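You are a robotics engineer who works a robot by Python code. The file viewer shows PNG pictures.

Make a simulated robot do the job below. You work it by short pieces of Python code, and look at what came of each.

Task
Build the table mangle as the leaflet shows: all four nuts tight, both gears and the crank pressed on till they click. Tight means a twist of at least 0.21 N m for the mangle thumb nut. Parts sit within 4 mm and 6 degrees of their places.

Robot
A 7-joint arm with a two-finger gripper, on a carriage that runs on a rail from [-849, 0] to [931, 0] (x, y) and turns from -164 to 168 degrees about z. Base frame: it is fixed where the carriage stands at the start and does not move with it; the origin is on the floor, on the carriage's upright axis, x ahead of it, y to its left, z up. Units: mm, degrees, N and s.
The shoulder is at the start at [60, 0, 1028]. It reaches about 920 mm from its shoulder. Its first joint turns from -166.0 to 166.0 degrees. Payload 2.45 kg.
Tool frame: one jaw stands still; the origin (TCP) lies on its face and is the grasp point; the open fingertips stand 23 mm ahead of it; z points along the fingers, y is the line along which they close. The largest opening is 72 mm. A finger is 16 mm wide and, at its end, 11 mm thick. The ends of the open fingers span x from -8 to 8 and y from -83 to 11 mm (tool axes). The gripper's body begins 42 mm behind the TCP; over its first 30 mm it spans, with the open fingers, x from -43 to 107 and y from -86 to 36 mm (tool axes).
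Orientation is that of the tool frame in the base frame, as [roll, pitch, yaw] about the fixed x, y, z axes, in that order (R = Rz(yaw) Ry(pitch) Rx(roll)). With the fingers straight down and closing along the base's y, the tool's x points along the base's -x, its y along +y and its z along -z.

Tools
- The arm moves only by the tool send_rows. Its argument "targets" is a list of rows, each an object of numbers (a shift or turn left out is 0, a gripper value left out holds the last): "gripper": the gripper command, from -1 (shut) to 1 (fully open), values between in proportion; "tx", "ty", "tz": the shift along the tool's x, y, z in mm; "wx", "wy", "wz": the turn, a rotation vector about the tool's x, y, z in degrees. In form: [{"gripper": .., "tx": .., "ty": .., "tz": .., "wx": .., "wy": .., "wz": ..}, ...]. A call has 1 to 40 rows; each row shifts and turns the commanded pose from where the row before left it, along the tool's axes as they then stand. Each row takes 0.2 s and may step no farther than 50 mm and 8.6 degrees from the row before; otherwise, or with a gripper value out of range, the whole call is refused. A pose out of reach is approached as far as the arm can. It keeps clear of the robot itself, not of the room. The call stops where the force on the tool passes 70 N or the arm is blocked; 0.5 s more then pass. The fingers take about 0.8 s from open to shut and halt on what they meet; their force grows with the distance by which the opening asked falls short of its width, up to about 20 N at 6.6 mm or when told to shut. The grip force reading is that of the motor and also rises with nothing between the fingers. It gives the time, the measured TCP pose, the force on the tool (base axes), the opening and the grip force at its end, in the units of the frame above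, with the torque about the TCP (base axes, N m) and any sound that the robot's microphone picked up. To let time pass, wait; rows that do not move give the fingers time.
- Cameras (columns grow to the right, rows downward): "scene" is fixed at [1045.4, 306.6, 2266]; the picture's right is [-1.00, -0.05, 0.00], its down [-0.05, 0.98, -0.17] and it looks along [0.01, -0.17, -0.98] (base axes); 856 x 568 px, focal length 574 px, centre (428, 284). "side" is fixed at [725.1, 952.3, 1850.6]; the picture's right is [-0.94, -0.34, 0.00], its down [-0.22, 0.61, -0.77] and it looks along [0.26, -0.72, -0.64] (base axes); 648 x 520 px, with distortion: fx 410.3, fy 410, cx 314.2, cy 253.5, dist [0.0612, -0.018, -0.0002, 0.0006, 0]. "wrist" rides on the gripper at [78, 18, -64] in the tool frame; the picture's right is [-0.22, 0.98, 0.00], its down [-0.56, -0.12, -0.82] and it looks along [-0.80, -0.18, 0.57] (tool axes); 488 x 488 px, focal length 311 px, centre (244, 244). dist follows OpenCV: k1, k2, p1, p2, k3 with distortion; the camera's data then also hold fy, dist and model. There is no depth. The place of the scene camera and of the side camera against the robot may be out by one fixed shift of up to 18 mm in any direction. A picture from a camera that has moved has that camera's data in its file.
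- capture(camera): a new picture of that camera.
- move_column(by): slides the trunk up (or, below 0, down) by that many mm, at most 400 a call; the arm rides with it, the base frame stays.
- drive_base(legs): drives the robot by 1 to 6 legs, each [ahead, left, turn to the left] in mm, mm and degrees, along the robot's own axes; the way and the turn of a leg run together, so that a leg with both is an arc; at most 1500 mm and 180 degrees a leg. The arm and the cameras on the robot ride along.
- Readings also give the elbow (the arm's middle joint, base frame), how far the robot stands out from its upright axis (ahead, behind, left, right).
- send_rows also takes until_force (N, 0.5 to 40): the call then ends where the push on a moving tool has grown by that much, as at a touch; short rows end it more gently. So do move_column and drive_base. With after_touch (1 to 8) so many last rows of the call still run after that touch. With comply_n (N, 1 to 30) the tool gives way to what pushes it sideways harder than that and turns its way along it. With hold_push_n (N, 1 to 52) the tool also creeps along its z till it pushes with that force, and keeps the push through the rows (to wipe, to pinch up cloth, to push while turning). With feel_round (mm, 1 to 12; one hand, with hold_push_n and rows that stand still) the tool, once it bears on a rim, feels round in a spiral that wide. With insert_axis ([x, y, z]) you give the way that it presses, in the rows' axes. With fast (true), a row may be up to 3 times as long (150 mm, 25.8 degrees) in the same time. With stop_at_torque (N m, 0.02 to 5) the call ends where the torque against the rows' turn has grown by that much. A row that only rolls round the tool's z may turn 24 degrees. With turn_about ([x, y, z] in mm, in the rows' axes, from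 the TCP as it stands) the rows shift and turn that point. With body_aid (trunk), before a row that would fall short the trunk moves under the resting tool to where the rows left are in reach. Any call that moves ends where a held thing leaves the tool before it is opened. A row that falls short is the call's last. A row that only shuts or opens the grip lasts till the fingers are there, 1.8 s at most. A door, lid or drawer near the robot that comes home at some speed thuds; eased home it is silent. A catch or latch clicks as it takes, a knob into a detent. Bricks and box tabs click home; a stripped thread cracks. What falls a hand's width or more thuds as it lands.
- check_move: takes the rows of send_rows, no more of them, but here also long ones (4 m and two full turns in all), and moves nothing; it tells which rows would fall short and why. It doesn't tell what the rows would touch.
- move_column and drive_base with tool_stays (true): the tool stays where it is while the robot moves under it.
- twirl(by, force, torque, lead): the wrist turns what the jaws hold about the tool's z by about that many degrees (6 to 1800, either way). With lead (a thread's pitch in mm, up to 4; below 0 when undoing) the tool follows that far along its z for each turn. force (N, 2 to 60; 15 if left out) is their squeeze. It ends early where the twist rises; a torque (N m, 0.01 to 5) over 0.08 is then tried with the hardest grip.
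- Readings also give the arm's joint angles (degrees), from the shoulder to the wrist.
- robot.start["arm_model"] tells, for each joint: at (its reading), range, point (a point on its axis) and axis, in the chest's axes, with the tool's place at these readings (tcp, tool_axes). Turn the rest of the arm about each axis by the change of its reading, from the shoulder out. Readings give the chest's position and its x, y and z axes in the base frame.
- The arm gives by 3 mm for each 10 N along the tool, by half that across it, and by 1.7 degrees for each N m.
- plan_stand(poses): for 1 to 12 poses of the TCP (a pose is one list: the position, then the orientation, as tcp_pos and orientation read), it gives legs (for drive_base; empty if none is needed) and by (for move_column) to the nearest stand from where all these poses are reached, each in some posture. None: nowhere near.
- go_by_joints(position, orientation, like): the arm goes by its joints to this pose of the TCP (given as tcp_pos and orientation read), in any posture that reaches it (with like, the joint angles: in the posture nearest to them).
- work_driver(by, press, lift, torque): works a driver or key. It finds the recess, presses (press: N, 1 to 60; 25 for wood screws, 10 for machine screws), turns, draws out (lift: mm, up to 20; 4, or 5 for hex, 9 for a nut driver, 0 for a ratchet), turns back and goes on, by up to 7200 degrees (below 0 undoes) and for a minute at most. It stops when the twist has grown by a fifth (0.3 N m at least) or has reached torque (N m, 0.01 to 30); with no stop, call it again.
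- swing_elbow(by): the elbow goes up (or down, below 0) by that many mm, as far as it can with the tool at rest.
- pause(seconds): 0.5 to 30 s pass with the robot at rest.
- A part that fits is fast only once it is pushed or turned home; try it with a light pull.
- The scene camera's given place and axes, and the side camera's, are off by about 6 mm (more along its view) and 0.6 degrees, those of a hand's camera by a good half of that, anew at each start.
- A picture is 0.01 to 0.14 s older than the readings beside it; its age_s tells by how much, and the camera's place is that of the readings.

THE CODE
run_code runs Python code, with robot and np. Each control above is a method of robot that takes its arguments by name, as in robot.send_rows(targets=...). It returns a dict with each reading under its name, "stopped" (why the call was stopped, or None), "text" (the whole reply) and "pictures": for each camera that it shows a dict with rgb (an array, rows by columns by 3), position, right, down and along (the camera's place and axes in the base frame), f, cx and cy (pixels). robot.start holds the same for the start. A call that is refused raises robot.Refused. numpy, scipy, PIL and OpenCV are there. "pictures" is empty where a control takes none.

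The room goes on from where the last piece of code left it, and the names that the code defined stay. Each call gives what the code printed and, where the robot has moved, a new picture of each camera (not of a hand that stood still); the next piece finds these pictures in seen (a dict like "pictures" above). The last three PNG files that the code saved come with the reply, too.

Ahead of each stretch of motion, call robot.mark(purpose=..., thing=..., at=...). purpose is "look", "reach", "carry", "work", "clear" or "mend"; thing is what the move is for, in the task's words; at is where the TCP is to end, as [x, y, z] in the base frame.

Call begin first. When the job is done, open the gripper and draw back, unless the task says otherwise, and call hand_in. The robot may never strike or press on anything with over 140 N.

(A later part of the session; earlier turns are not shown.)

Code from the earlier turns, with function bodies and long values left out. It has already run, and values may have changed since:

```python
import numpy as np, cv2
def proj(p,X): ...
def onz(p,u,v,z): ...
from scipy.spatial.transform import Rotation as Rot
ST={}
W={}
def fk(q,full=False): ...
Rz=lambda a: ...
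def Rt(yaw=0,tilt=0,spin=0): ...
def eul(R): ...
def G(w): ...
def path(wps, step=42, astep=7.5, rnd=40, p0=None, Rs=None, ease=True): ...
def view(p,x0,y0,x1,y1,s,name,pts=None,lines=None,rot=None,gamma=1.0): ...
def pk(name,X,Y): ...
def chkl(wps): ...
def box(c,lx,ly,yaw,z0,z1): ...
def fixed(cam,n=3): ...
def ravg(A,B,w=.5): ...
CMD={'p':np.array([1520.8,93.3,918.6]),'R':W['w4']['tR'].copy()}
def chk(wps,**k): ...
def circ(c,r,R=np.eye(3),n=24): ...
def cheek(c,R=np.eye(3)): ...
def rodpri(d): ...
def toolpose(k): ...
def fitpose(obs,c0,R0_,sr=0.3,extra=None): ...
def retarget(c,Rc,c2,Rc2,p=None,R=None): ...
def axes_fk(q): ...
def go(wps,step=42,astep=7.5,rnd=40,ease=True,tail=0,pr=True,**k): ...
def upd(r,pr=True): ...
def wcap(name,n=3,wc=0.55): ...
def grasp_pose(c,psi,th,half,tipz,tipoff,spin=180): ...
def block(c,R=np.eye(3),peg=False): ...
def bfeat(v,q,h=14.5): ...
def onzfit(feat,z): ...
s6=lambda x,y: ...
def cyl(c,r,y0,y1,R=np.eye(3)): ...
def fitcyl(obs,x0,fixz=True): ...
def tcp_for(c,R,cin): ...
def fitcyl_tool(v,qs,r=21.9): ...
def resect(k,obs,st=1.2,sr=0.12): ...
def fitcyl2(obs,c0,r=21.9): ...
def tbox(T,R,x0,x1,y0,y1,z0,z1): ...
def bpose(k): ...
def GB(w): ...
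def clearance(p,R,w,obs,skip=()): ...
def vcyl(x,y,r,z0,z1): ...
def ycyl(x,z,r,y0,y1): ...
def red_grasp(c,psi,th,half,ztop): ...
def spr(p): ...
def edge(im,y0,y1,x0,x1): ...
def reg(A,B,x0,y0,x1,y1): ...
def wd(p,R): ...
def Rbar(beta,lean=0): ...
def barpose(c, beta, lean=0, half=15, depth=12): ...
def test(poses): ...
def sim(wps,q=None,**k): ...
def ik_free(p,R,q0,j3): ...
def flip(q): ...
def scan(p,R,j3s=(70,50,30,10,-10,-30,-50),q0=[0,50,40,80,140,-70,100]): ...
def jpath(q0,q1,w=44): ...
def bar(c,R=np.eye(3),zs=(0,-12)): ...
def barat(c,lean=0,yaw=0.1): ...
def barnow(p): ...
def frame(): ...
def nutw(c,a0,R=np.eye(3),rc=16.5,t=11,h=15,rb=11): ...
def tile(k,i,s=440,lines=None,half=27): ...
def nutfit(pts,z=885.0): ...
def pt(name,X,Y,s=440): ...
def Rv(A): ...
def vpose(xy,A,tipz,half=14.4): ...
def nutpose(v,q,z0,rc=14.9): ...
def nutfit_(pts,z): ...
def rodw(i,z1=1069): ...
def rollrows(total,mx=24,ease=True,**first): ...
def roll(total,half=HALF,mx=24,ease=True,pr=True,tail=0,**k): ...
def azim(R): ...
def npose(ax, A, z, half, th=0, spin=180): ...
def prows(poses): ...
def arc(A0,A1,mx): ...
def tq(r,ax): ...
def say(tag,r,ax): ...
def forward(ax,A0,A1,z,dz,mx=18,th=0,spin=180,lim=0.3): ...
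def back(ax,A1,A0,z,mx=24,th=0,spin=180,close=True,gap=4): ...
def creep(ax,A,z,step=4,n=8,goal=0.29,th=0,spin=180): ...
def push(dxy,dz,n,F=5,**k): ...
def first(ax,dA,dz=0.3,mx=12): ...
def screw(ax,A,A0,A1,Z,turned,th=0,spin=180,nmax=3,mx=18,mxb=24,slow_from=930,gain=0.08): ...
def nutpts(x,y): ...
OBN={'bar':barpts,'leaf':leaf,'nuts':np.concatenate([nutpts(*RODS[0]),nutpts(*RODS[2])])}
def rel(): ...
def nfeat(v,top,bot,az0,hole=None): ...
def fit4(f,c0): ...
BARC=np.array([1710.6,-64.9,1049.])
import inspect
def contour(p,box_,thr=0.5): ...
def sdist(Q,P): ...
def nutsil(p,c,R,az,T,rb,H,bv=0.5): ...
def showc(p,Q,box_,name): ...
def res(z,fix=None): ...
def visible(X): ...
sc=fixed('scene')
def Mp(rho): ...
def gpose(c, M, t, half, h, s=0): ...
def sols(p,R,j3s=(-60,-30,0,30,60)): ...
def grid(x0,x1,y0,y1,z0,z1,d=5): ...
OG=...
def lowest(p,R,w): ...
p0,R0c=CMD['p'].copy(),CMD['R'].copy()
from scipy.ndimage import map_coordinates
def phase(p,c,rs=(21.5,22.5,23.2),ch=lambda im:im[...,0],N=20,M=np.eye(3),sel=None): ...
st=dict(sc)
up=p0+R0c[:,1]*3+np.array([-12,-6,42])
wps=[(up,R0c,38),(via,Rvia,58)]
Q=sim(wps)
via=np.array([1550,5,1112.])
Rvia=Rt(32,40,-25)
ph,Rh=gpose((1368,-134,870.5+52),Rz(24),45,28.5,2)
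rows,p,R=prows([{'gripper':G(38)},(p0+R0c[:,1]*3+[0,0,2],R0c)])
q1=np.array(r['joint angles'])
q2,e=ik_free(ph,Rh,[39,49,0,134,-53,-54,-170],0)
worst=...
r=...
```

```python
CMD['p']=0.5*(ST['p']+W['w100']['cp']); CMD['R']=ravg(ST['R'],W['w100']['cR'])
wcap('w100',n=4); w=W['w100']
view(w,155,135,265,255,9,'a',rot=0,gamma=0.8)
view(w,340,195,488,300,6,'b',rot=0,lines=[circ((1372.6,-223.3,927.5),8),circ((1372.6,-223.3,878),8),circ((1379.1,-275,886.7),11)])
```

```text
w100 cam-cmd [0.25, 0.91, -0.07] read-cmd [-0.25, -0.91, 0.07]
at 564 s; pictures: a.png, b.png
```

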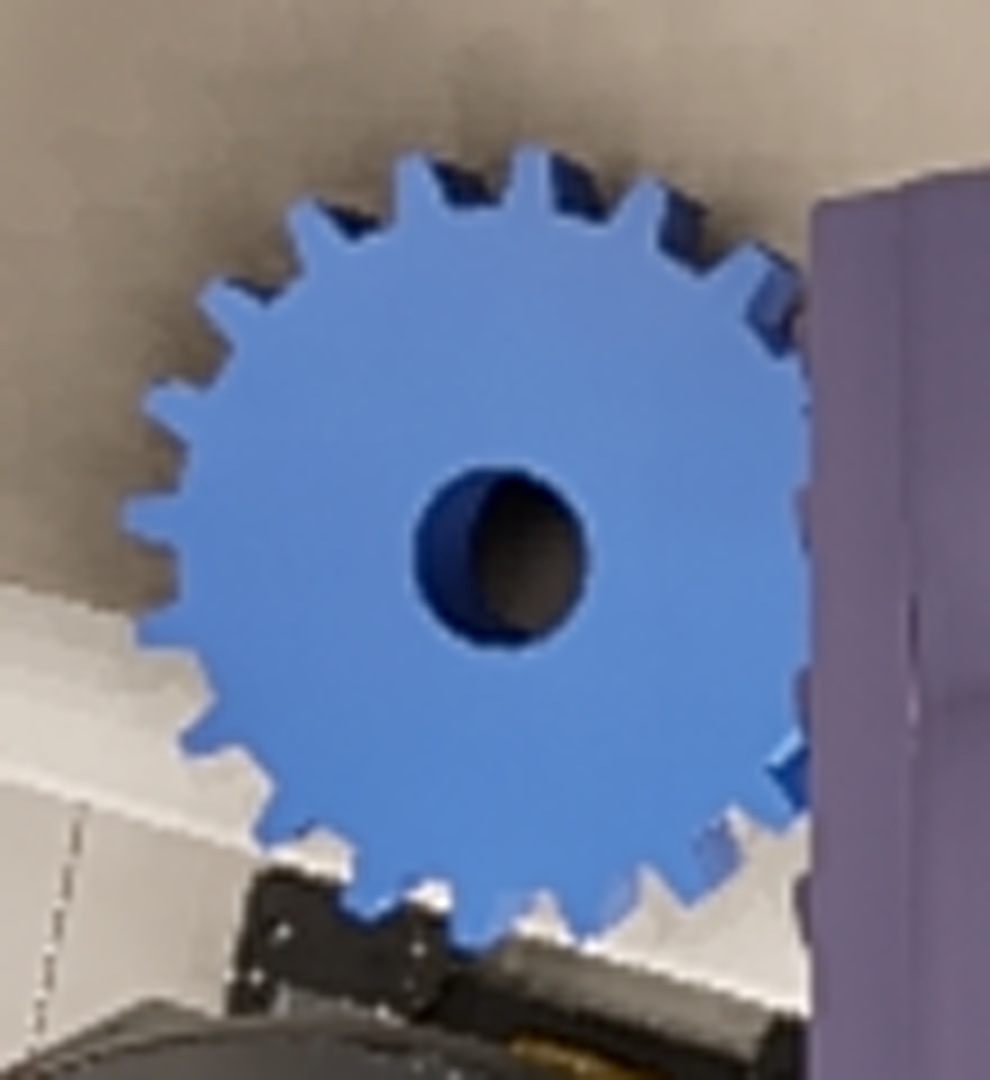

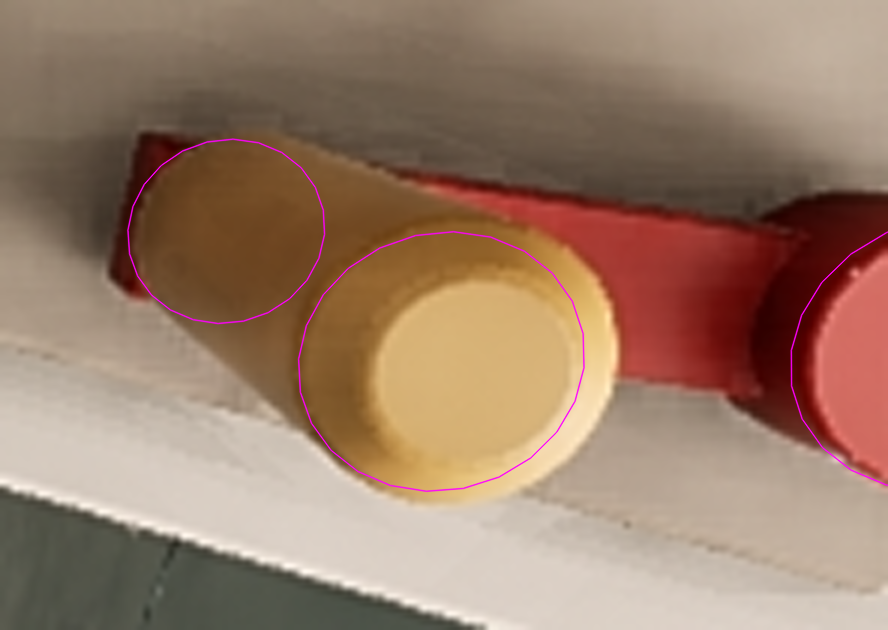

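```python
RG=24.0
def gfeat(v,tips,az0,hole=None,R_=RG):
    f=[(pk(v,*q),R_*np.array([np.cos(np.radians(az0+18*k)),np.sin(np.radians(az0+18*k)),0])) for k,q in enumerate(tips) if q]
    if hole: f.append((pk(v,*hole),np.zeros(3)))
    return f
tips=[(752,245),(648,180),(533,147),(412,155),(300,205),(207,293),(148,400),(120,520),(140,638),(187,748),(265,840),(363,915),(472,950),(580,940),(683,905),(780,828)]
X=onz(*pk('a',752,245),882) if len(inspect.signature(onz).parameters)==4 else None; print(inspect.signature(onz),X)
az0=np.degrees(np.arctan2(X[1]+134,X[0]-1368)); print(az0)
cg=fit4(gfeat('a',tips,az0,(502,557)),np.array([1368,-134,882.])); print(cg)
print(onz(*pk('a',415,557),cg[2]),onz(*pk('a',588,557),cg[2]))
print('handle',onz(*pk('b',472,370),927.5),onz(*pk('b',472,370),929))
```

```text
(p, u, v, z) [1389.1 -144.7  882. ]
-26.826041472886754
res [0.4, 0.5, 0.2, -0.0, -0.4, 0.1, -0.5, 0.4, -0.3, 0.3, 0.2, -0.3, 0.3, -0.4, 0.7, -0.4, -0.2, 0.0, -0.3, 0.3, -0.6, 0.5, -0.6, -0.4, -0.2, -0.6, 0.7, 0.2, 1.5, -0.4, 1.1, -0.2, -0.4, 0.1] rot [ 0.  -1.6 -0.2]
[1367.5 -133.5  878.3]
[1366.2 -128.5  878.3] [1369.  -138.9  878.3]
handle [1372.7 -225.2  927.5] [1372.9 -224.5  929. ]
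at 564 s; pictures: none, as the robot has not moved
```

```python
def gearw(c,az,M=np.eye(3),T=10,R_=RG,rb=5.2,both=True):
    P=[]
    for k in range(20):
        for da,r_ in((-4.2,R_-3.6),(-1.9,R_),(1.9,R_),(4.2,R_-3.6)):
            a=np.radians(az+18*k+da); P.append([r_*np.cos(a),r_*np.sin(a),0])
    P=np.array(P+P[:1]); a=np.linspace(0,2*np.pi,33); B=np.c_[rb*np.cos(a),rb*np.sin(a),0*a]
    L=[P,B,B-[0,0,T]]+([P-[0,0,T]] if both else [])
    return [np.array(c)+l@M.T for l in L]
view(w,155,135,265,255,9,'c',rot=0,gamma=0.7,lines=gearw(cg,az0,T=10))
view(w,155,135,265,255,9,'d',rot=0,gamma=0.7,lines=gearw(cg,az0,T=12))
```

```text
at 564 s; pictures: c.png, d.png
```

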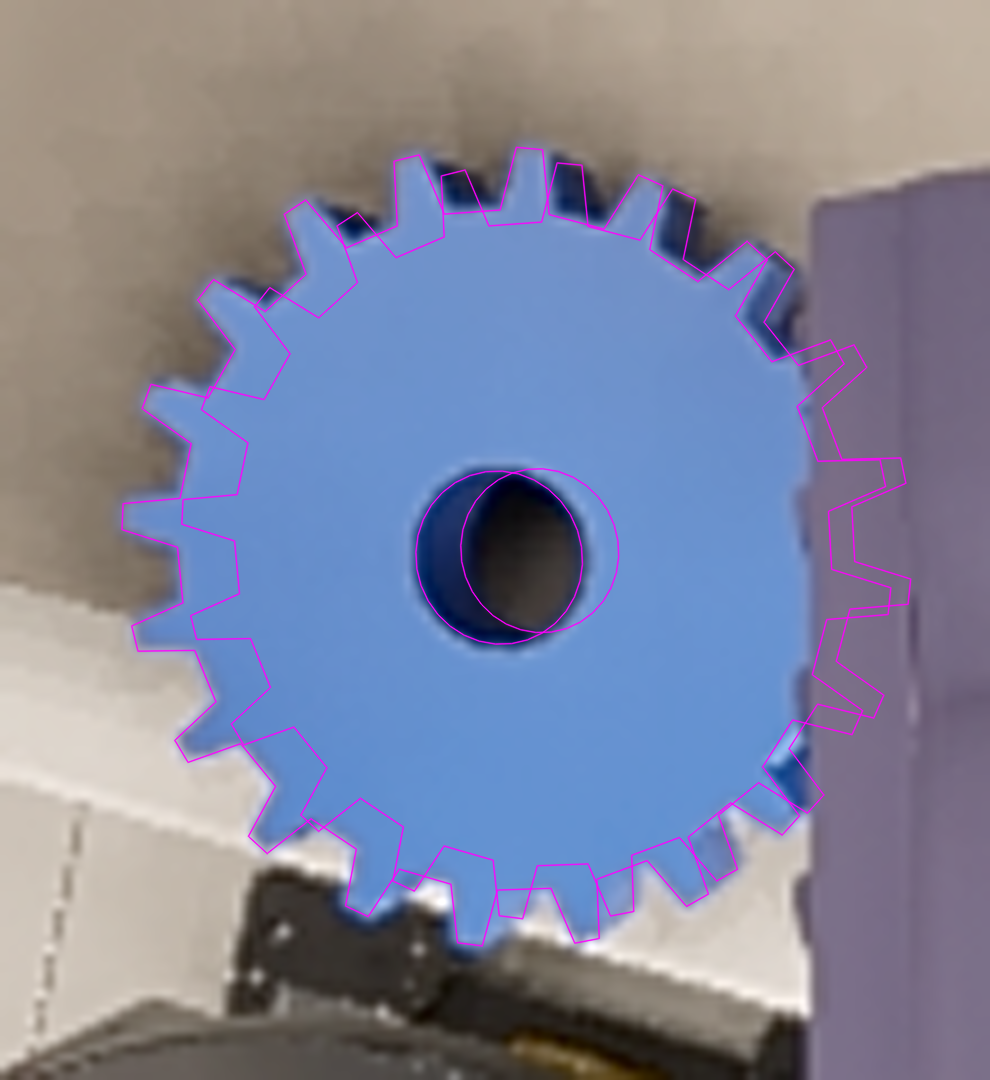

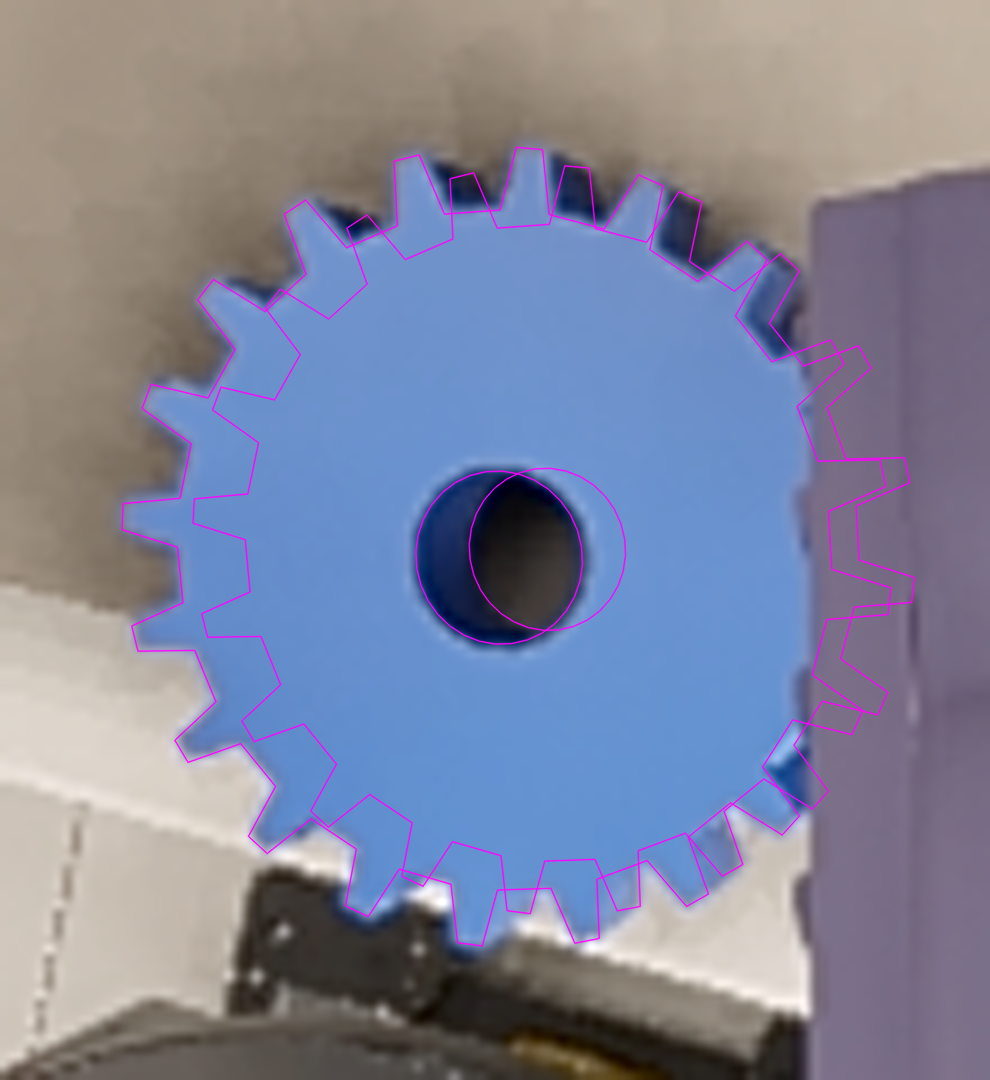

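```python
psi=18.2
cg0=np.array([1367.7,-134.0,869.5])
p1,R1=gpose(cg0+[0,0,17],Rz(psi),45,28.5,2)
print(clearance(*gpose(cg0,Rz(psi),45,28.5,2),58,{'crank':OG['crank']}))
robot.mark(purpose='reach',thing='blue gear',at=np.round(p1-[0,0,17],1).tolist())
r=go([(p1,R1)],tail=1)
wcap('w101',n=4); w=W['w101']
view(w,130,110,270,270,7,'a',rot=0,gamma=0.8,lines=gearw(cg,az0,T=12,both=False))
view(w,130,110,270,270,7,'b',rot=0,gamma=0.8)
```

```text
{'crank': ('body', 15.5)}
t 566.0 p [1368.3, -165.4, 910.0] o [-179.9, -45.2, 18.4] F [-0.3, -0.4, 0.1] T [-0.01, -0.01, 0.0] w 58.0 gf 0.1 q [32.2, 46.2, -7.1, 139.0, -38.7, -61.2, -165.1] []
  cmd [1366.5 -164.4  910.4] reading-cmd [1.77, -1.01, -0.42] [0.13, -0.17, 0.27]
w101 cam-cmd [0.63, 0.36, -1.81] read-cmd [1.77, -1.01, -0.42]
at 566 s; pictures: scene, wrist, side, a.png, b.png
```

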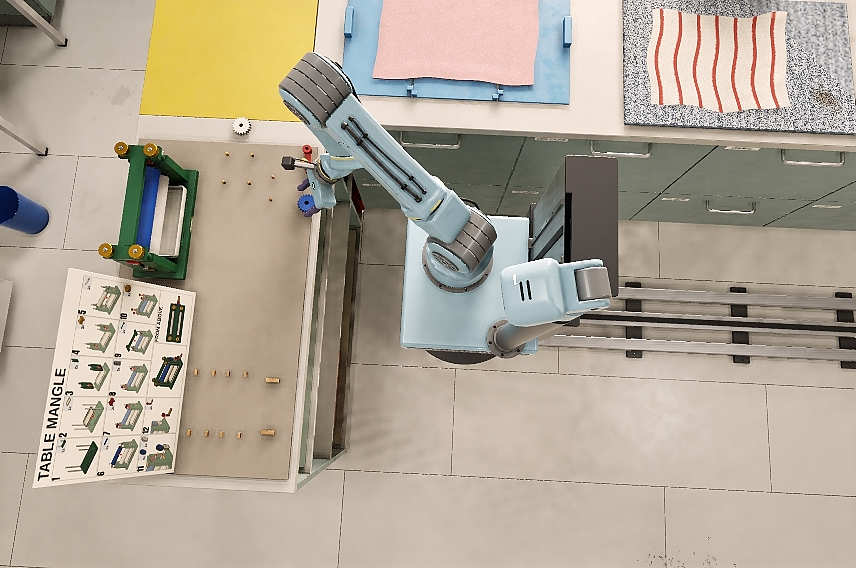

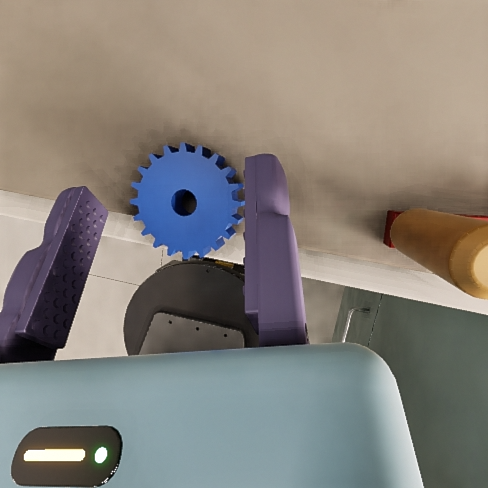

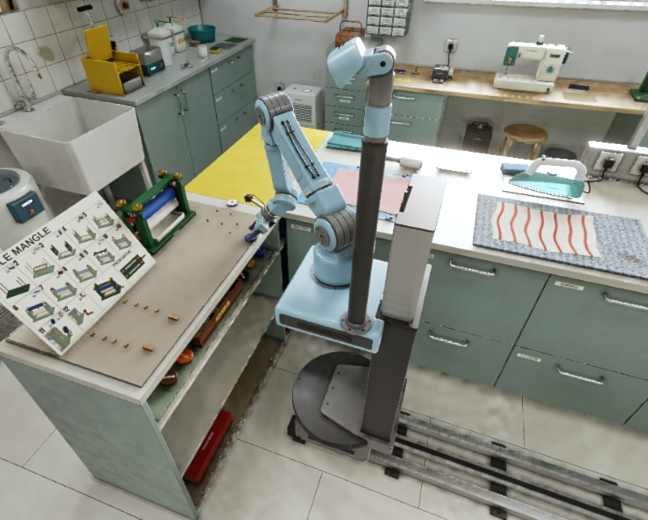

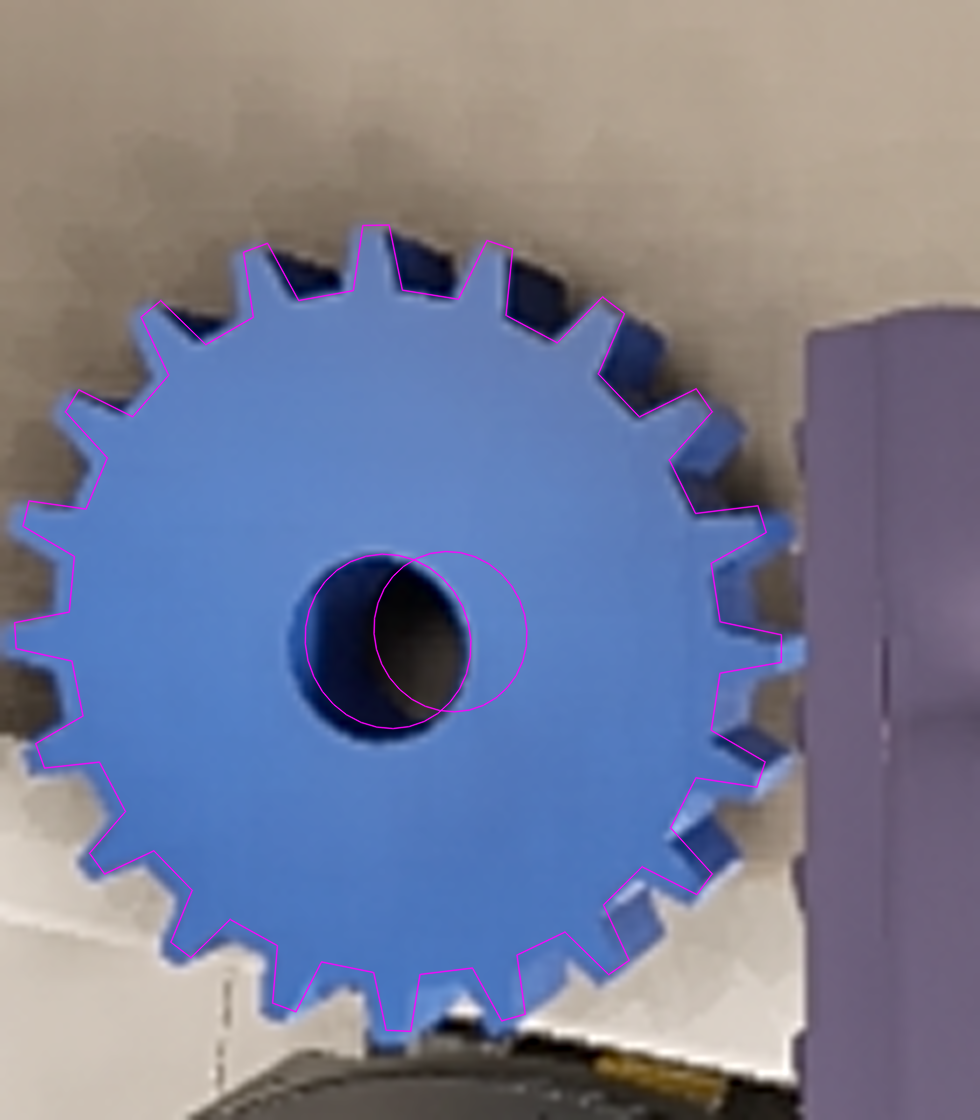

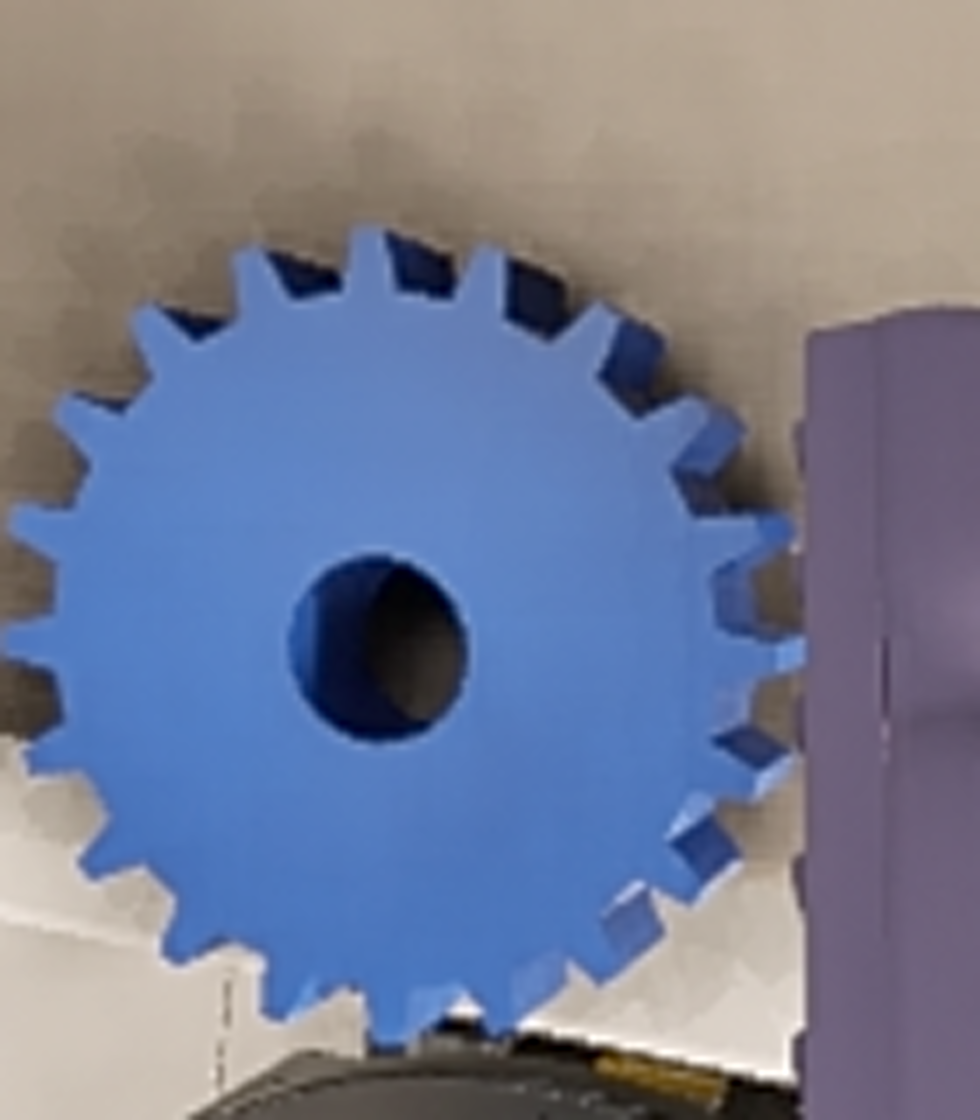

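```python
tips2=[(702,402),(610,306),(495,246),(368,226),(245,250),(140,312),(58,408),(12,520),(0,643),(28,768),(85,878),(172,960),(275,1018),(388,1042),(503,1030),(612,980),(703,895),(758,783),(778,652),(758,522)]
view(W['w100'],155,135,265,255,9,'p',rot=0); 
import os; os.remove('p.png')
for R_ in (24,23.7,23.4,23.1):
    ca=fit4(gfeat('p',tips,az0,(502,557),R_),np.array([1368,-134,882.])); cb_=fit4(gfeat('b',tips2,az0,(379,648),R_),np.array([1368,-134,882.])); print(R_,ca,cb_)
print(onz(*pk('b',290,648),881)-onz(*pk('b',468,648),881))
```

```text
res [0.4, 0.5, 0.2, -0.0, -0.4, 0.1, -0.5, 0.4, -0.3, 0.3, 0.2, -0.3, 0.3, -0.4, 0.7, -0.4, -0.2, 0.0, -0.3, 0.3, -0.6, 0.5, -0.6, -0.4, -0.2, -0.6, 0.7, 0.2, 1.5, -0.4, 1.1, -0.2, -0.4, 0.1] rot [ 0.  -1.6 -0.2]
res [-0.3, 0.1, -0.3, 0.1, -0.3, -0.0, -0.1, 0.1, 0.0, -0.1, -0.1, -0.0, 0.2, -0.4, 0.1, -0.1, 0.3, 0.0, -0.2, -0.4, -0.1, -0.5, -0.3, 0.3, -0.1, 0.3, 0.3, 0.2, 0.6, -0.0, 0.3, -0.2, -0.3, -0.2, 0.0, -0.1, 0.1, 0.3, 0.1, 0.2, 0.0, 0.1] rot [-17.8  -0.2   0.5]
24 [1367.5 -133.5  878.3] [1367.3 -133.7  880.2]
res [0.4, 0.5, 0.2, -0.0, -0.4, 0.1, -0.5, 0.4, -0.3, 0.3, 0.2, -0.3, 0.3, -0.4, 0.7, -0.4, -0.2, 0.0, -0.3, 0.3, -0.6, 0.5, -0.6, -0.4, -0.2, -0.6, 0.7, 0.2, 1.5, -0.4, 1.1, -0.2, -0.4, 0.1] rot [ 0.  -1.6 -0.2]
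res [-0.3, 0.1, -0.3, 0.1, -0.3, -0.0, -0.1, 0.1, 0.0, -0.1, -0.1, -0.0, 0.2, -0.4, 0.1, -0.1, 0.3, 0.0, -0.2, -0.4, -0.1, -0.5, -0.3, 0.3, -0.1, 0.3, 0.3, 0.2, 0.6, -0.0, 0.3, -0.2, -0.3, -0.2, 0.0, -0.1, 0.1, 0.3, 0.1, 0.2, 0.0, 0.1] rot [-17.8  -0.2   0.5]
23.7 [1367.8 -134.1  880.4] [1367.4 -134.3  881.8]
res [0.4, 0.5, 0.2, -0.0, -0.4, 0.1, -0.5, 0.4, -0.3, 0.3, 0.2, -0.3, 0.3, -0.4, 0.7, -0.4, -0.2, 0.0, -0.3, 0.3, -0.6, 0.5, -0.6, -0.4, -0.2, -0.6, 0.7, 0.2, 1.5, -0.4, 1.1, -0.2, -0.4, 0.1] rot [ 0.  -1.6 -0.2]
res [-0.3, 0.1, -0.3, 0.1, -0.3, -0.0, -0.1, 0.1, 0.0, -0.1, -0.1, -0.0, 0.2, -0.4, 0.1, -0.1, 0.3, 0.0, -0.2, -0.4, -0.1, -0.5, -0.3, 0.3, -0.1, 0.3, 0.3, 0.2, 0.6, -0.0, 0.3, -0.2, -0.3, -0.2, 0.0, -0.1, 0.1, 0.3, 0.1, 0.2, 0.0, 0.1] rot [-17.8  -0.2   0.5]
23.4 [1368.  -134.6  882.5] [1367.6 -134.8  883.3]
res [0.4, 0.5, 0.2, -0.0, -0.4, 0.1, -0.5, 0.4, -0.3, 0.3, 0.2, -0.3, 0.3, -0.4, 0.7, -0.4, -0.2, 0.0, -0.3, 0.3, -0.6, 0.5, -0.6, -0.4, -0.2, -0.6, 0.7, 0.2, 1.5, -0.4, 1.1, -0.2, -0.4, 0.1] rot [ 0.  -1.6 -0.2]
res [-0.3, 0.1, -0.3, 0.1, -0.3, -0.0, -0.1, 0.1, 0.0, -0.1, -0.1, -0.0, 0.2, -0.4, 0.1, -0.1, 0.3, 0.0, -0.2, -0.4, -0.1, -0.5, -0.3, 0.3, -0.1, 0.3, 0.3, 0.2, 0.6, -0.0, 0.3, -0.2, -0.3, -0.2, 0.0, -0.1, 0.1, 0.3, 0.1, 0.2, 0.0, 0.1] rot [-17.8  -0.2   0.5]
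23.1 [1368.2 -135.1  884.6] [1367.8 -135.4  884.9]
[-1.9 10.8  0. ]
at 566 s; pictures: none, as the robot has not moved
```

```python
RG=23.8
off=CMD['p']-w['tp']
cg0=np.array([1367.4,-134.2,869.5])
pg,Rg=gpose(cg0+off,Rz(psi),45,27.5,1.6); pg2,_=gpose(cg0+off,Rz(psi),45,23.4,1.6)
robot.mark(purpose='reach',thing='blue gear',at=np.round(pg2,1).tolist())
r=go([(pg,Rg)],until_force=4)
if not r['stopped']:
    rows,p,R=prows([(pg2,Rg),{'gripper':-1.0}])
    r=robot.send_rows(targets=rows); upd(r); CMD['p'],CMD['R']=p,R
wcap('w102',n=4); w=W['w102']
view(w,100,110,270,280,6,'a',rot=0,gamma=0.8)
```

```text
t 567.1 p [1365.3, -162.0, 892.0] o [180.0, -45.2, 18.4] F [0.1, -0.5, 0.2] T [-0.04, 0.0, 0.0] w 58.0 gf 0.1 q [29.6, 49.5, -10.1, 138.7, -36.1, -65.6, -164.5] []
  cmd [1365.3 -163.5  893.5] reading-cmd [-0.05, 1.46, -1.49] [0.06, -0.19, 0.2]
t 568.4 p [1364.9, -160.4, 891.5] o [-179.9, -45.2, 18.3] F [-0.3, -0.4, 0.6] T [0.01, 0.0, 0.03] w 41.6 gf 19.7 q [27.9, 49.6, -11.7, 139.3, -35.4, -67.1, -163.5] []
w102 cam-cmd [1.52, 0.81, -0.38] read-cmd [0.83, -0.84, -1.99]
at 568 s; pictures: scene, wrist, side, a.png
```

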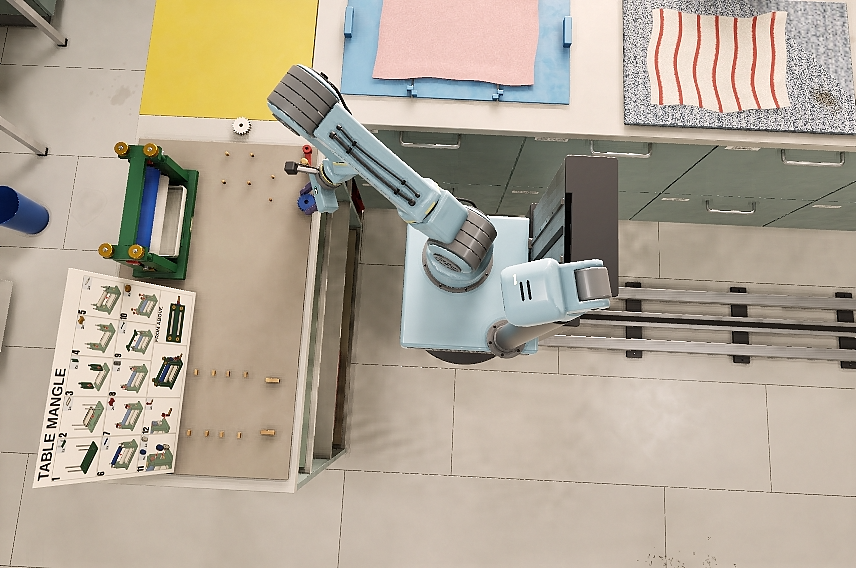

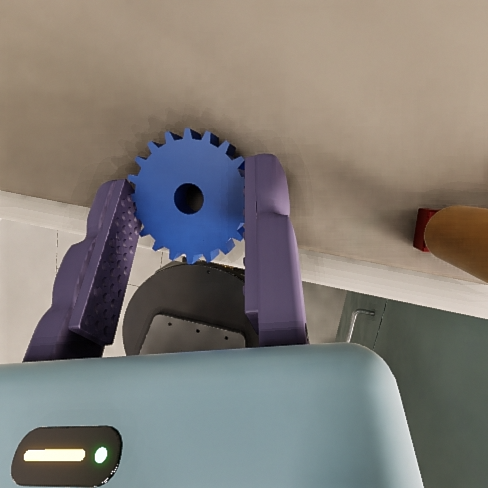

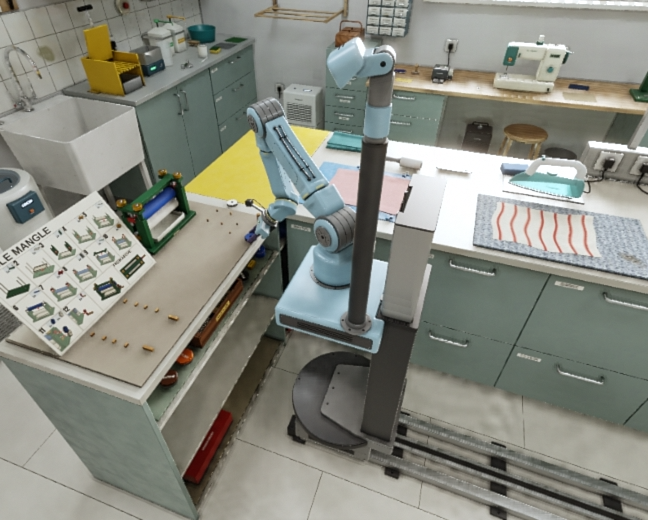

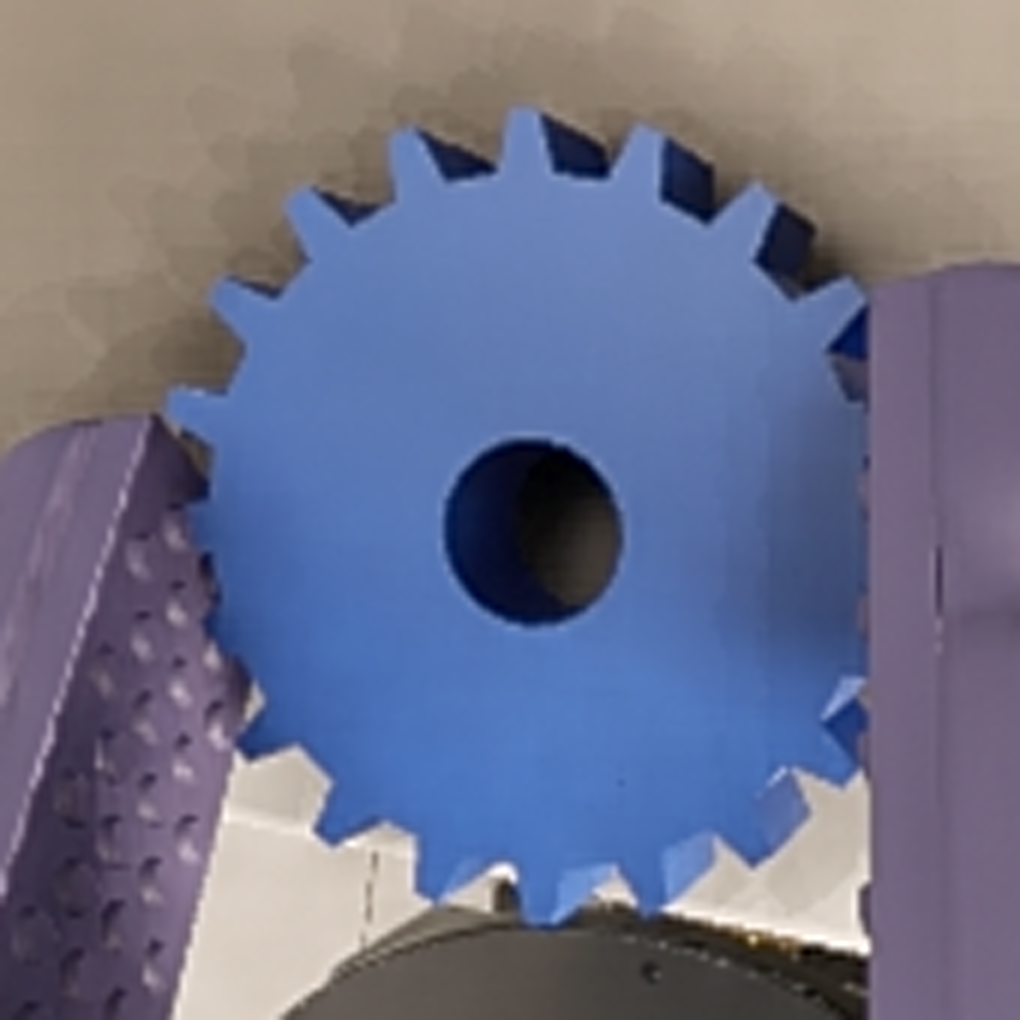

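```python
tips3=[(855,288),(763,188),(650,127),(525,108),(403,130),(297,193),(220,287),(170,403),None,None,(243,745),(325,835),(430,895),(542,922),(652,908),(752,858),(835,783)]
AZB=az0-18
cg,Rgear=fitpose(gfeat('a',tips3,AZB,(534,532),RG),np.array([1367.4,-134.2,881.5]),np.eye(3),sr=1.5)
print(cg,np.degrees(Rot.from_matrix(Rgear).as_rotvec()).round(1))
gin=w['tR'].T@(cg-w['tp']); gR=w['tR'].T@Rgear@Rz(psi)   # gear frame in the tool: x forward, z outward
print(gin,gR.round(3))
def place(c_inner,rho,gin,gR,T=12):
    M=Mp(rho); R=M@gR.T; return np.array(c_inner,float)+M@[0,0,T]-R@gin,R
def corner(gin,gR,T=12): return gR.T@(np.array([-8,0,23.])-gin)+[0,0,T]
print('pad corner in gear frame',corner(gin,gR))
OM={'shaftL':np.array([q for y in np.arange(-226.5,-190,1.5) for q in (np.array([1711,y,946])+(4 if y<-208.5 else 5 if y<-195.5 else 7)*np.c_[np.cos(np.linspace(0,6.28,13)),np.zeros(13),np.sin(np.linspace(0,6.28,13))])]),
    'cheek':np.array([(x,-195.5 if (z>1035 or (abs(x-1711)<17 and (995<z<1015 or 925<z<942))) else -190.3,z) for x in np.arange(1660,1763,2.) for z in np.arange(886,1066,2.)]),
    'base':grid(1649,1773,-205,-185,870,887,4),'pins':OG['pins']}
for rho in (20,30,40):
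    for y in (-215,-195.5):
        p,R=place((1711,y,990.5),rho,gin,gR); print(rho,y,wd(p,R),clearance(p,R,50,OM))
```

```text
res px [-0.1, 0.0, 0.1, 0.4, -0.2, 0.2, -0.2, -0.0, -0.1, 0.2, 0.1, -0.0, -0.1, -0.2, 0.6, -0.7, -0.0, 0.6, -0.0, 0.1, -0.6, -0.1, -0.5, -0.4, 0.3, 0.1, 1.3, 0.5, 2.0, -0.6, -0.4, -0.1]
[1368.6 -136.2  880.4] [-1.2 -0.8 -0.7]
[ -1.  -21.   16.7] [[ 0.7 -0.   0.7]
 [ 0.  -1.  -0. ]
 [ 0.7  0.  -0.7]]
pad corner in gear frame [ -0.2 -20.7   2.1]
20 -215 695.5 {'shaftL': ('fix', 4.4), 'cheek': ('mov', 23.3), 'base': ('fix', 71.7), 'pins': ('ring', 81.4)}
20 -195.5 685.3 {'shaftL': ('fix', 3.2), 'cheek': ('mov', 4.6), 'base': ('fix', 68.0), 'pins': ('ring', 80.1)}
30 -215 697.8 {'shaftL': ('fix', 7.8), 'cheek': ('mov', 23.0), 'base': ('fix', 72.4), 'pins': ('body', 94.8)}
30 -195.5 687.7 {'shaftL': ('fix', 6.7), 'cheek': ('mov', 4.2), 'base': ('fix', 68.8), 'pins': ('ring', 93.6)}
40 -215 704.6 {'shaftL': ('fix', 13.4), 'cheek': ('mov', 23.1), 'base': ('fix', 74.2), 'pins': ('body', 103.5)}
40 -195.5 694.6 {'shaftL': ('fix', 12.4), 'cheek': ('mov', 4.6), 'base': ('fix', 70.6), 'pins': ('body', 101.9)}
at 568 s; pictures: none, as the robot has not moved
```

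```python
RHO=35
pp,Rp=place((1711,-222,990.5),RHO,gin,gR)
pg,Rg=CMD['p'].copy(),CMD['R'].copy()
wps=[(pg+[12,5,65],Rg),(np.array([1560,-235,1000.]),ravg(Rg,Rp,0.7)),(pp+[-25,-15,4],Rp),(pp,Rp)]
Q=sim(wps); print(Q.round().astype(int))
for a,b,_ in path(wps,p0=CMD['p'],Rs=CMD['R'])[0]:
    print(a.round(),lowest(a,b,42),{k:v[1] for k,v in clearance(a,b,42,{**OM,'crank':OG['crank']}).items()})
chk(wps)
```

```text
[[  27   46  -12  140  -38  -64 -161    0]
 [  26   41  -12  140  -42  -60 -158    0]
 [  27   38  -10  136  -51  -55 -145    0]
 [  29   38   -9  131  -60  -52 -130    0]
 [  30   39   -7  126  -68  -51 -116    0]
 [  31   40   -7  120  -75  -53 -101    0]
 [  31   42   -6  115  -80  -55  -87    0]
 [  32   43   -5  110  -84  -58  -73    0]
 [  33   46   -4  104  -87  -62  -61    0]
 [  34   48   -3   99  -88  -66  -49    0]
 [  35   50   -2   92  -89  -69  -37    0]
 [  35   53    0   86  -90  -73  -26    0]
 [  36   57    1   79  -90  -76  -15    0]
 [  37   61    3   72  -89  -78   -4    0]
 [  37   65    5   64  -89  -81    7    0]
 [  37   71    6   54  -88  -83   19    0]
 [  35   74    7   48  -89  -83   24    0]
 [  34   75    7   45  -89  -83   25    0]]
[1368. -158.  913.] 891.5 {'shaftL': 296.8, 'cheek': 242.3, 'base': 257.4, 'pins': 69.5, 'crank': 26.7}
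[1375. -157.  944.] 921.7 {'shaftL': 298.8, 'cheek': 235.1, 'base': 253.9, 'pins': 76.5, 'crank': 40.1}
[1390. -161.  960.] 936.4 {'shaftL': 285.8, 'cheek': 216.2, 'base': 242.9, 'pins': 78.3, 'crank': 45.9}
[1411. -170.  966.] 941.5 {'shaftL': 265.3, 'cheek': 194.0, 'base': 225.0, 'pins': 69.8, 'crank': 43.3}
[1429. -178.  971.] 944.6 {'shaftL': 247.1, 'cheek': 176.9, 'base': 208.9, 'pins': 64.1, 'crank': 42.9}
[1448. -186.  975.] 948.0 {'shaftL': 229.2, 'cheek': 158.9, 'base': 193.4, 'pins': 63.6, 'crank': 48.1}
[1467. -194.  979.] 951.7 {'shaftL': 213.8, 'cheek': 144.4, 'base': 178.4, 'pins': 67.6, 'crank': 58.0}
[1485. -202.  983.] 955.7 {'shaftL': 200.6, 'cheek': 135.4, 'base': 164.0, 'pins': 75.6, 'crank': 71.6}
[1504. -210.  987.] 960.1 {'shaftL': 183.4, 'cheek': 132.0, 'base': 150.6, 'pins': 78.5, 'crank': 87.7}
[1522. -218.  991.] 964.8 {'shaftL': 166.6, 'cheek': 108.7, 'base': 138.6, 'pins': 84.2, 'crank': 103.3}
[1543. -227.  995.] 969.2 {'shaftL': 147.8, 'cheek': 83.0, 'base': 126.6, 'pins': 93.1, 'crank': 119.4}
[1564. -235.  996.] 971.7 {'shaftL': 129.1, 'cheek': 58.3, 'base': 114.9, 'pins': 89.6, 'crank': 135.5}
[1586. -241.  995.] 971.1 {'shaftL': 109.2, 'cheek': 36.9, 'base': 103.8, 'pins': 88.5, 'crank': 151.7}
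[1609. -247.  992.] 965.1 {'shaftL': 87.1, 'cheek': 24.7, 'base': 93.5, 'pins': 90.4, 'crank': 168.9}
[1633. -253.  988.] 947.7 {'shaftL': 64.5, 'cheek': 29.7, 'base': 87.5, 'pins': 95.2, 'crank': 187.5}
[1659. -259.  984.] 930.8 {'shaftL': 44.0, 'cheek': 41.4, 'base': 85.9, 'pins': 95.2, 'crank': 200.1}
[1680. -252.  981.] 924.2 {'shaftL': 24.6, 'cheek': 35.9, 'base': 79.8, 'pins': 97.4, 'crank': 207.0}
[1690. -246.  979.] 922.5 {'shaftL': 13.5, 'cheek': 29.7, 'base': 75.7, 'pins': 99.9, 'crank': 210.9}
18 every row is in reach
at 568 s; pictures: scene, wrist, side
```

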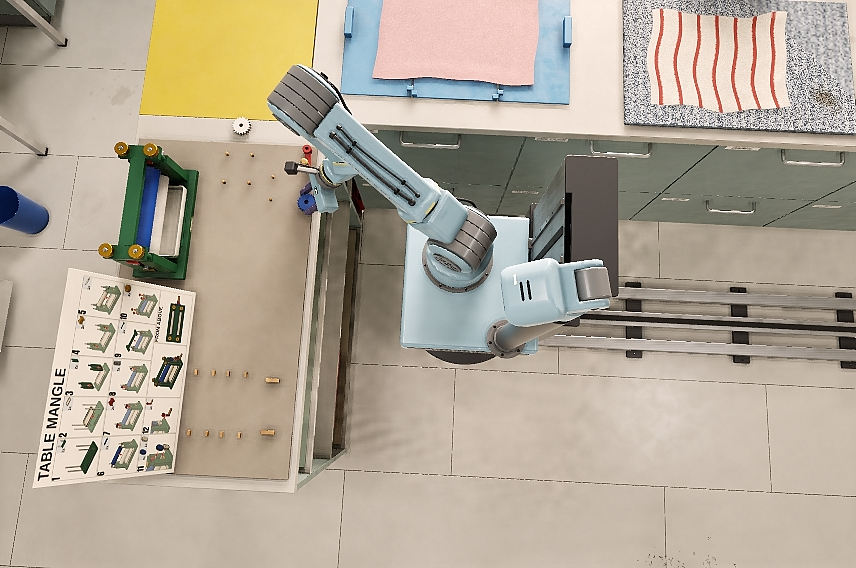

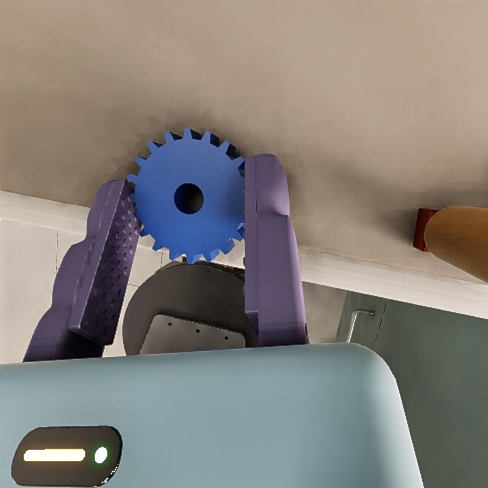

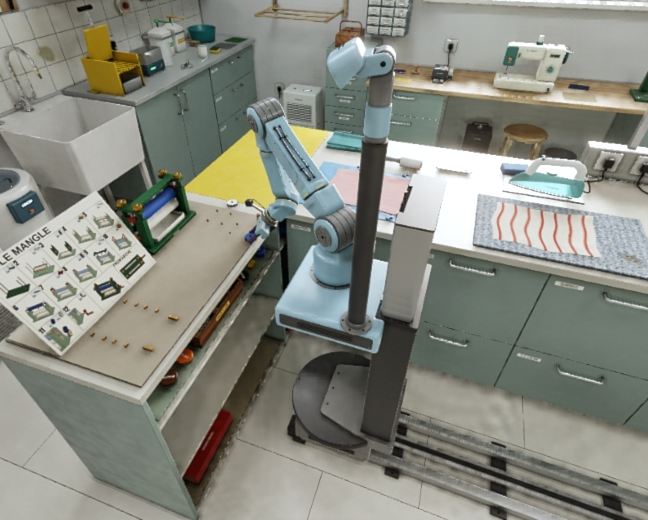

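```python
fw=Mp(RHO)[:,0]
pp,Rp=place(np.array([1711,-226,990.5])-33*fw,RHO,gin,gR)
wps=[(pg+[12,3,65],Rg),(np.array([1550,-262,1005.]),ravg(Rg,Rp,0.72)),(pp,Rp)]
worst={}
for a,b,_ in path(wps,p0=CMD['p'],Rs=CMD['R'])[0]:
    for k,v in clearance(a,b,42,{**OM,'crank':OG['crank']}).items(): worst[k]=min(worst.get(k,1e9),v[1])
print(worst)
robot.mark(purpose='carry',thing='blue gear',at=np.round(pp,1).tolist())
r=go(wps,tail=2)
wcap('w103',n=4); w=W['w103']
```

```text
{'shaftL': 45.0, 'cheek': 30.8, 'base': 94.7, 'pins': 64.3, 'crank': 26.1}
t 572.7 p [1662.1, -248.8, 998.1] o [-114.3, 24.5, -50.4] F [-0.1, 0.3, 0.5] T [-0.01, 0.03, 0.01] w 41.6 gf 19.5 q [36.0, 69.1, 6.4, 55.6, -86.9, -82.9, 20.2] ['mean force: [0.26, -0.28, 0.08]']
  cmd [1662.8 -250.1  998. ] reading-cmd [-0.74, 1.26, 0.06] [0.34, -0.23, 0.14]
w103 cam-cmd [1.3, 1.54, 1.58] read-cmd [-0.74, 1.26, 0.06]
at 573 s; pictures: scene, wrist, side
```

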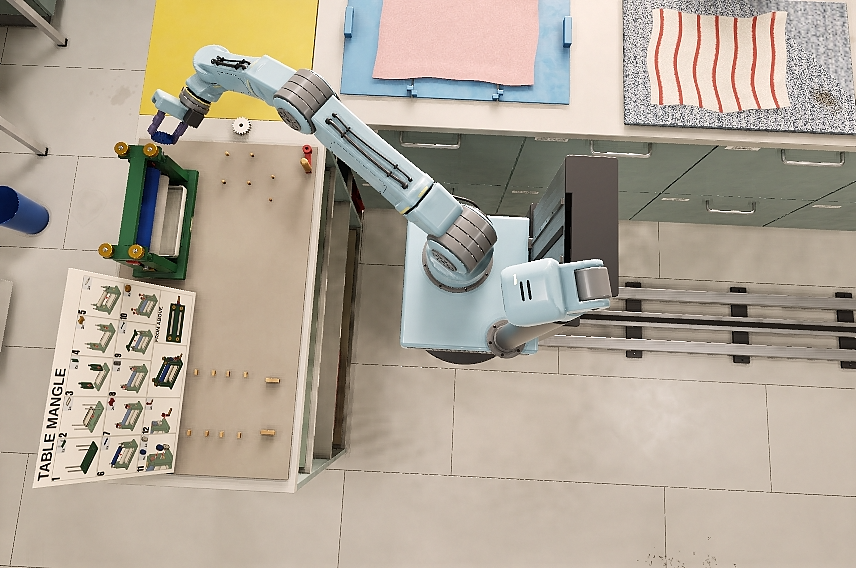

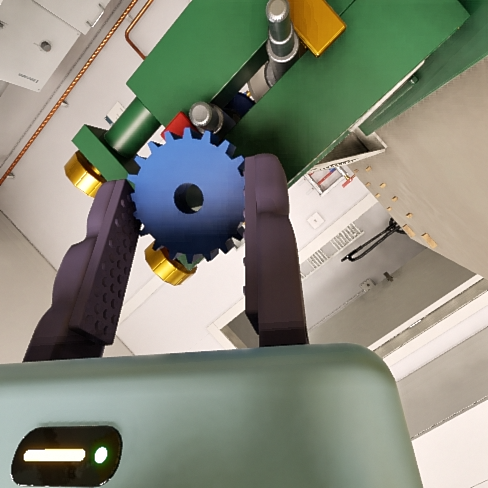

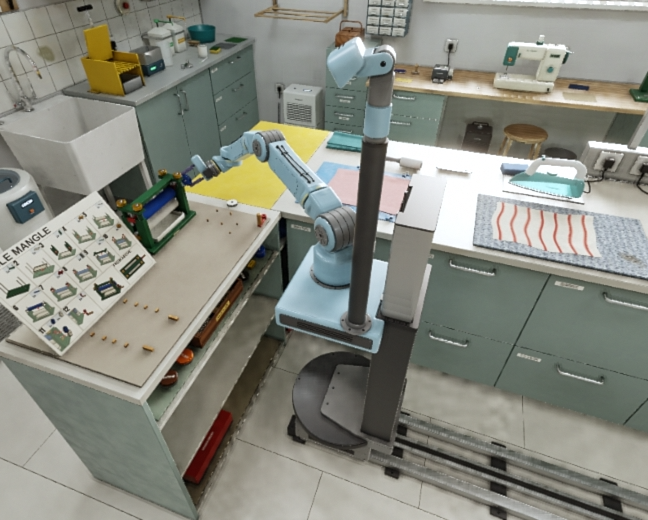

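```python
def ycirc(x,y,z,r,n=24):
    a=np.linspace(0,2*np.pi,n+1); return np.c_[x+r*np.cos(a),np.full(n+1,y),z+r*np.sin(a)]
def shafts(d=np.zeros(3),zU=990.5,zL=946.5):
    L=[ycirc(1711,-208.5,zU,5),ycirc(1711,-195.5,zU,5),ycirc(1711,-195.5,zU,7),ycirc(1711,-226.5,zL,4),ycirc(1711,-208.5,zL,5),ycirc(1711,-195.5,zL,7)]
    return [l+d for l in L]
cgw=w['tp']+w['tR']@gin; Mg=w['tR']@gR
view(w,150,0,360,160,5,'a',rot=0,gamma=0.7,lines=shafts())
view(w,60,0,360,290,3,'b',rot=0,gamma=0.7,lines=gearw(cgw,AZB-psi,Mg,T=12,rb=5.5,both=False)+bar(BARC))
view(w,170,80,250,160,12,'c',rot=0,gamma=0.7)
```

```text
at 573 s; pictures: a.png, b.png, c.png
```

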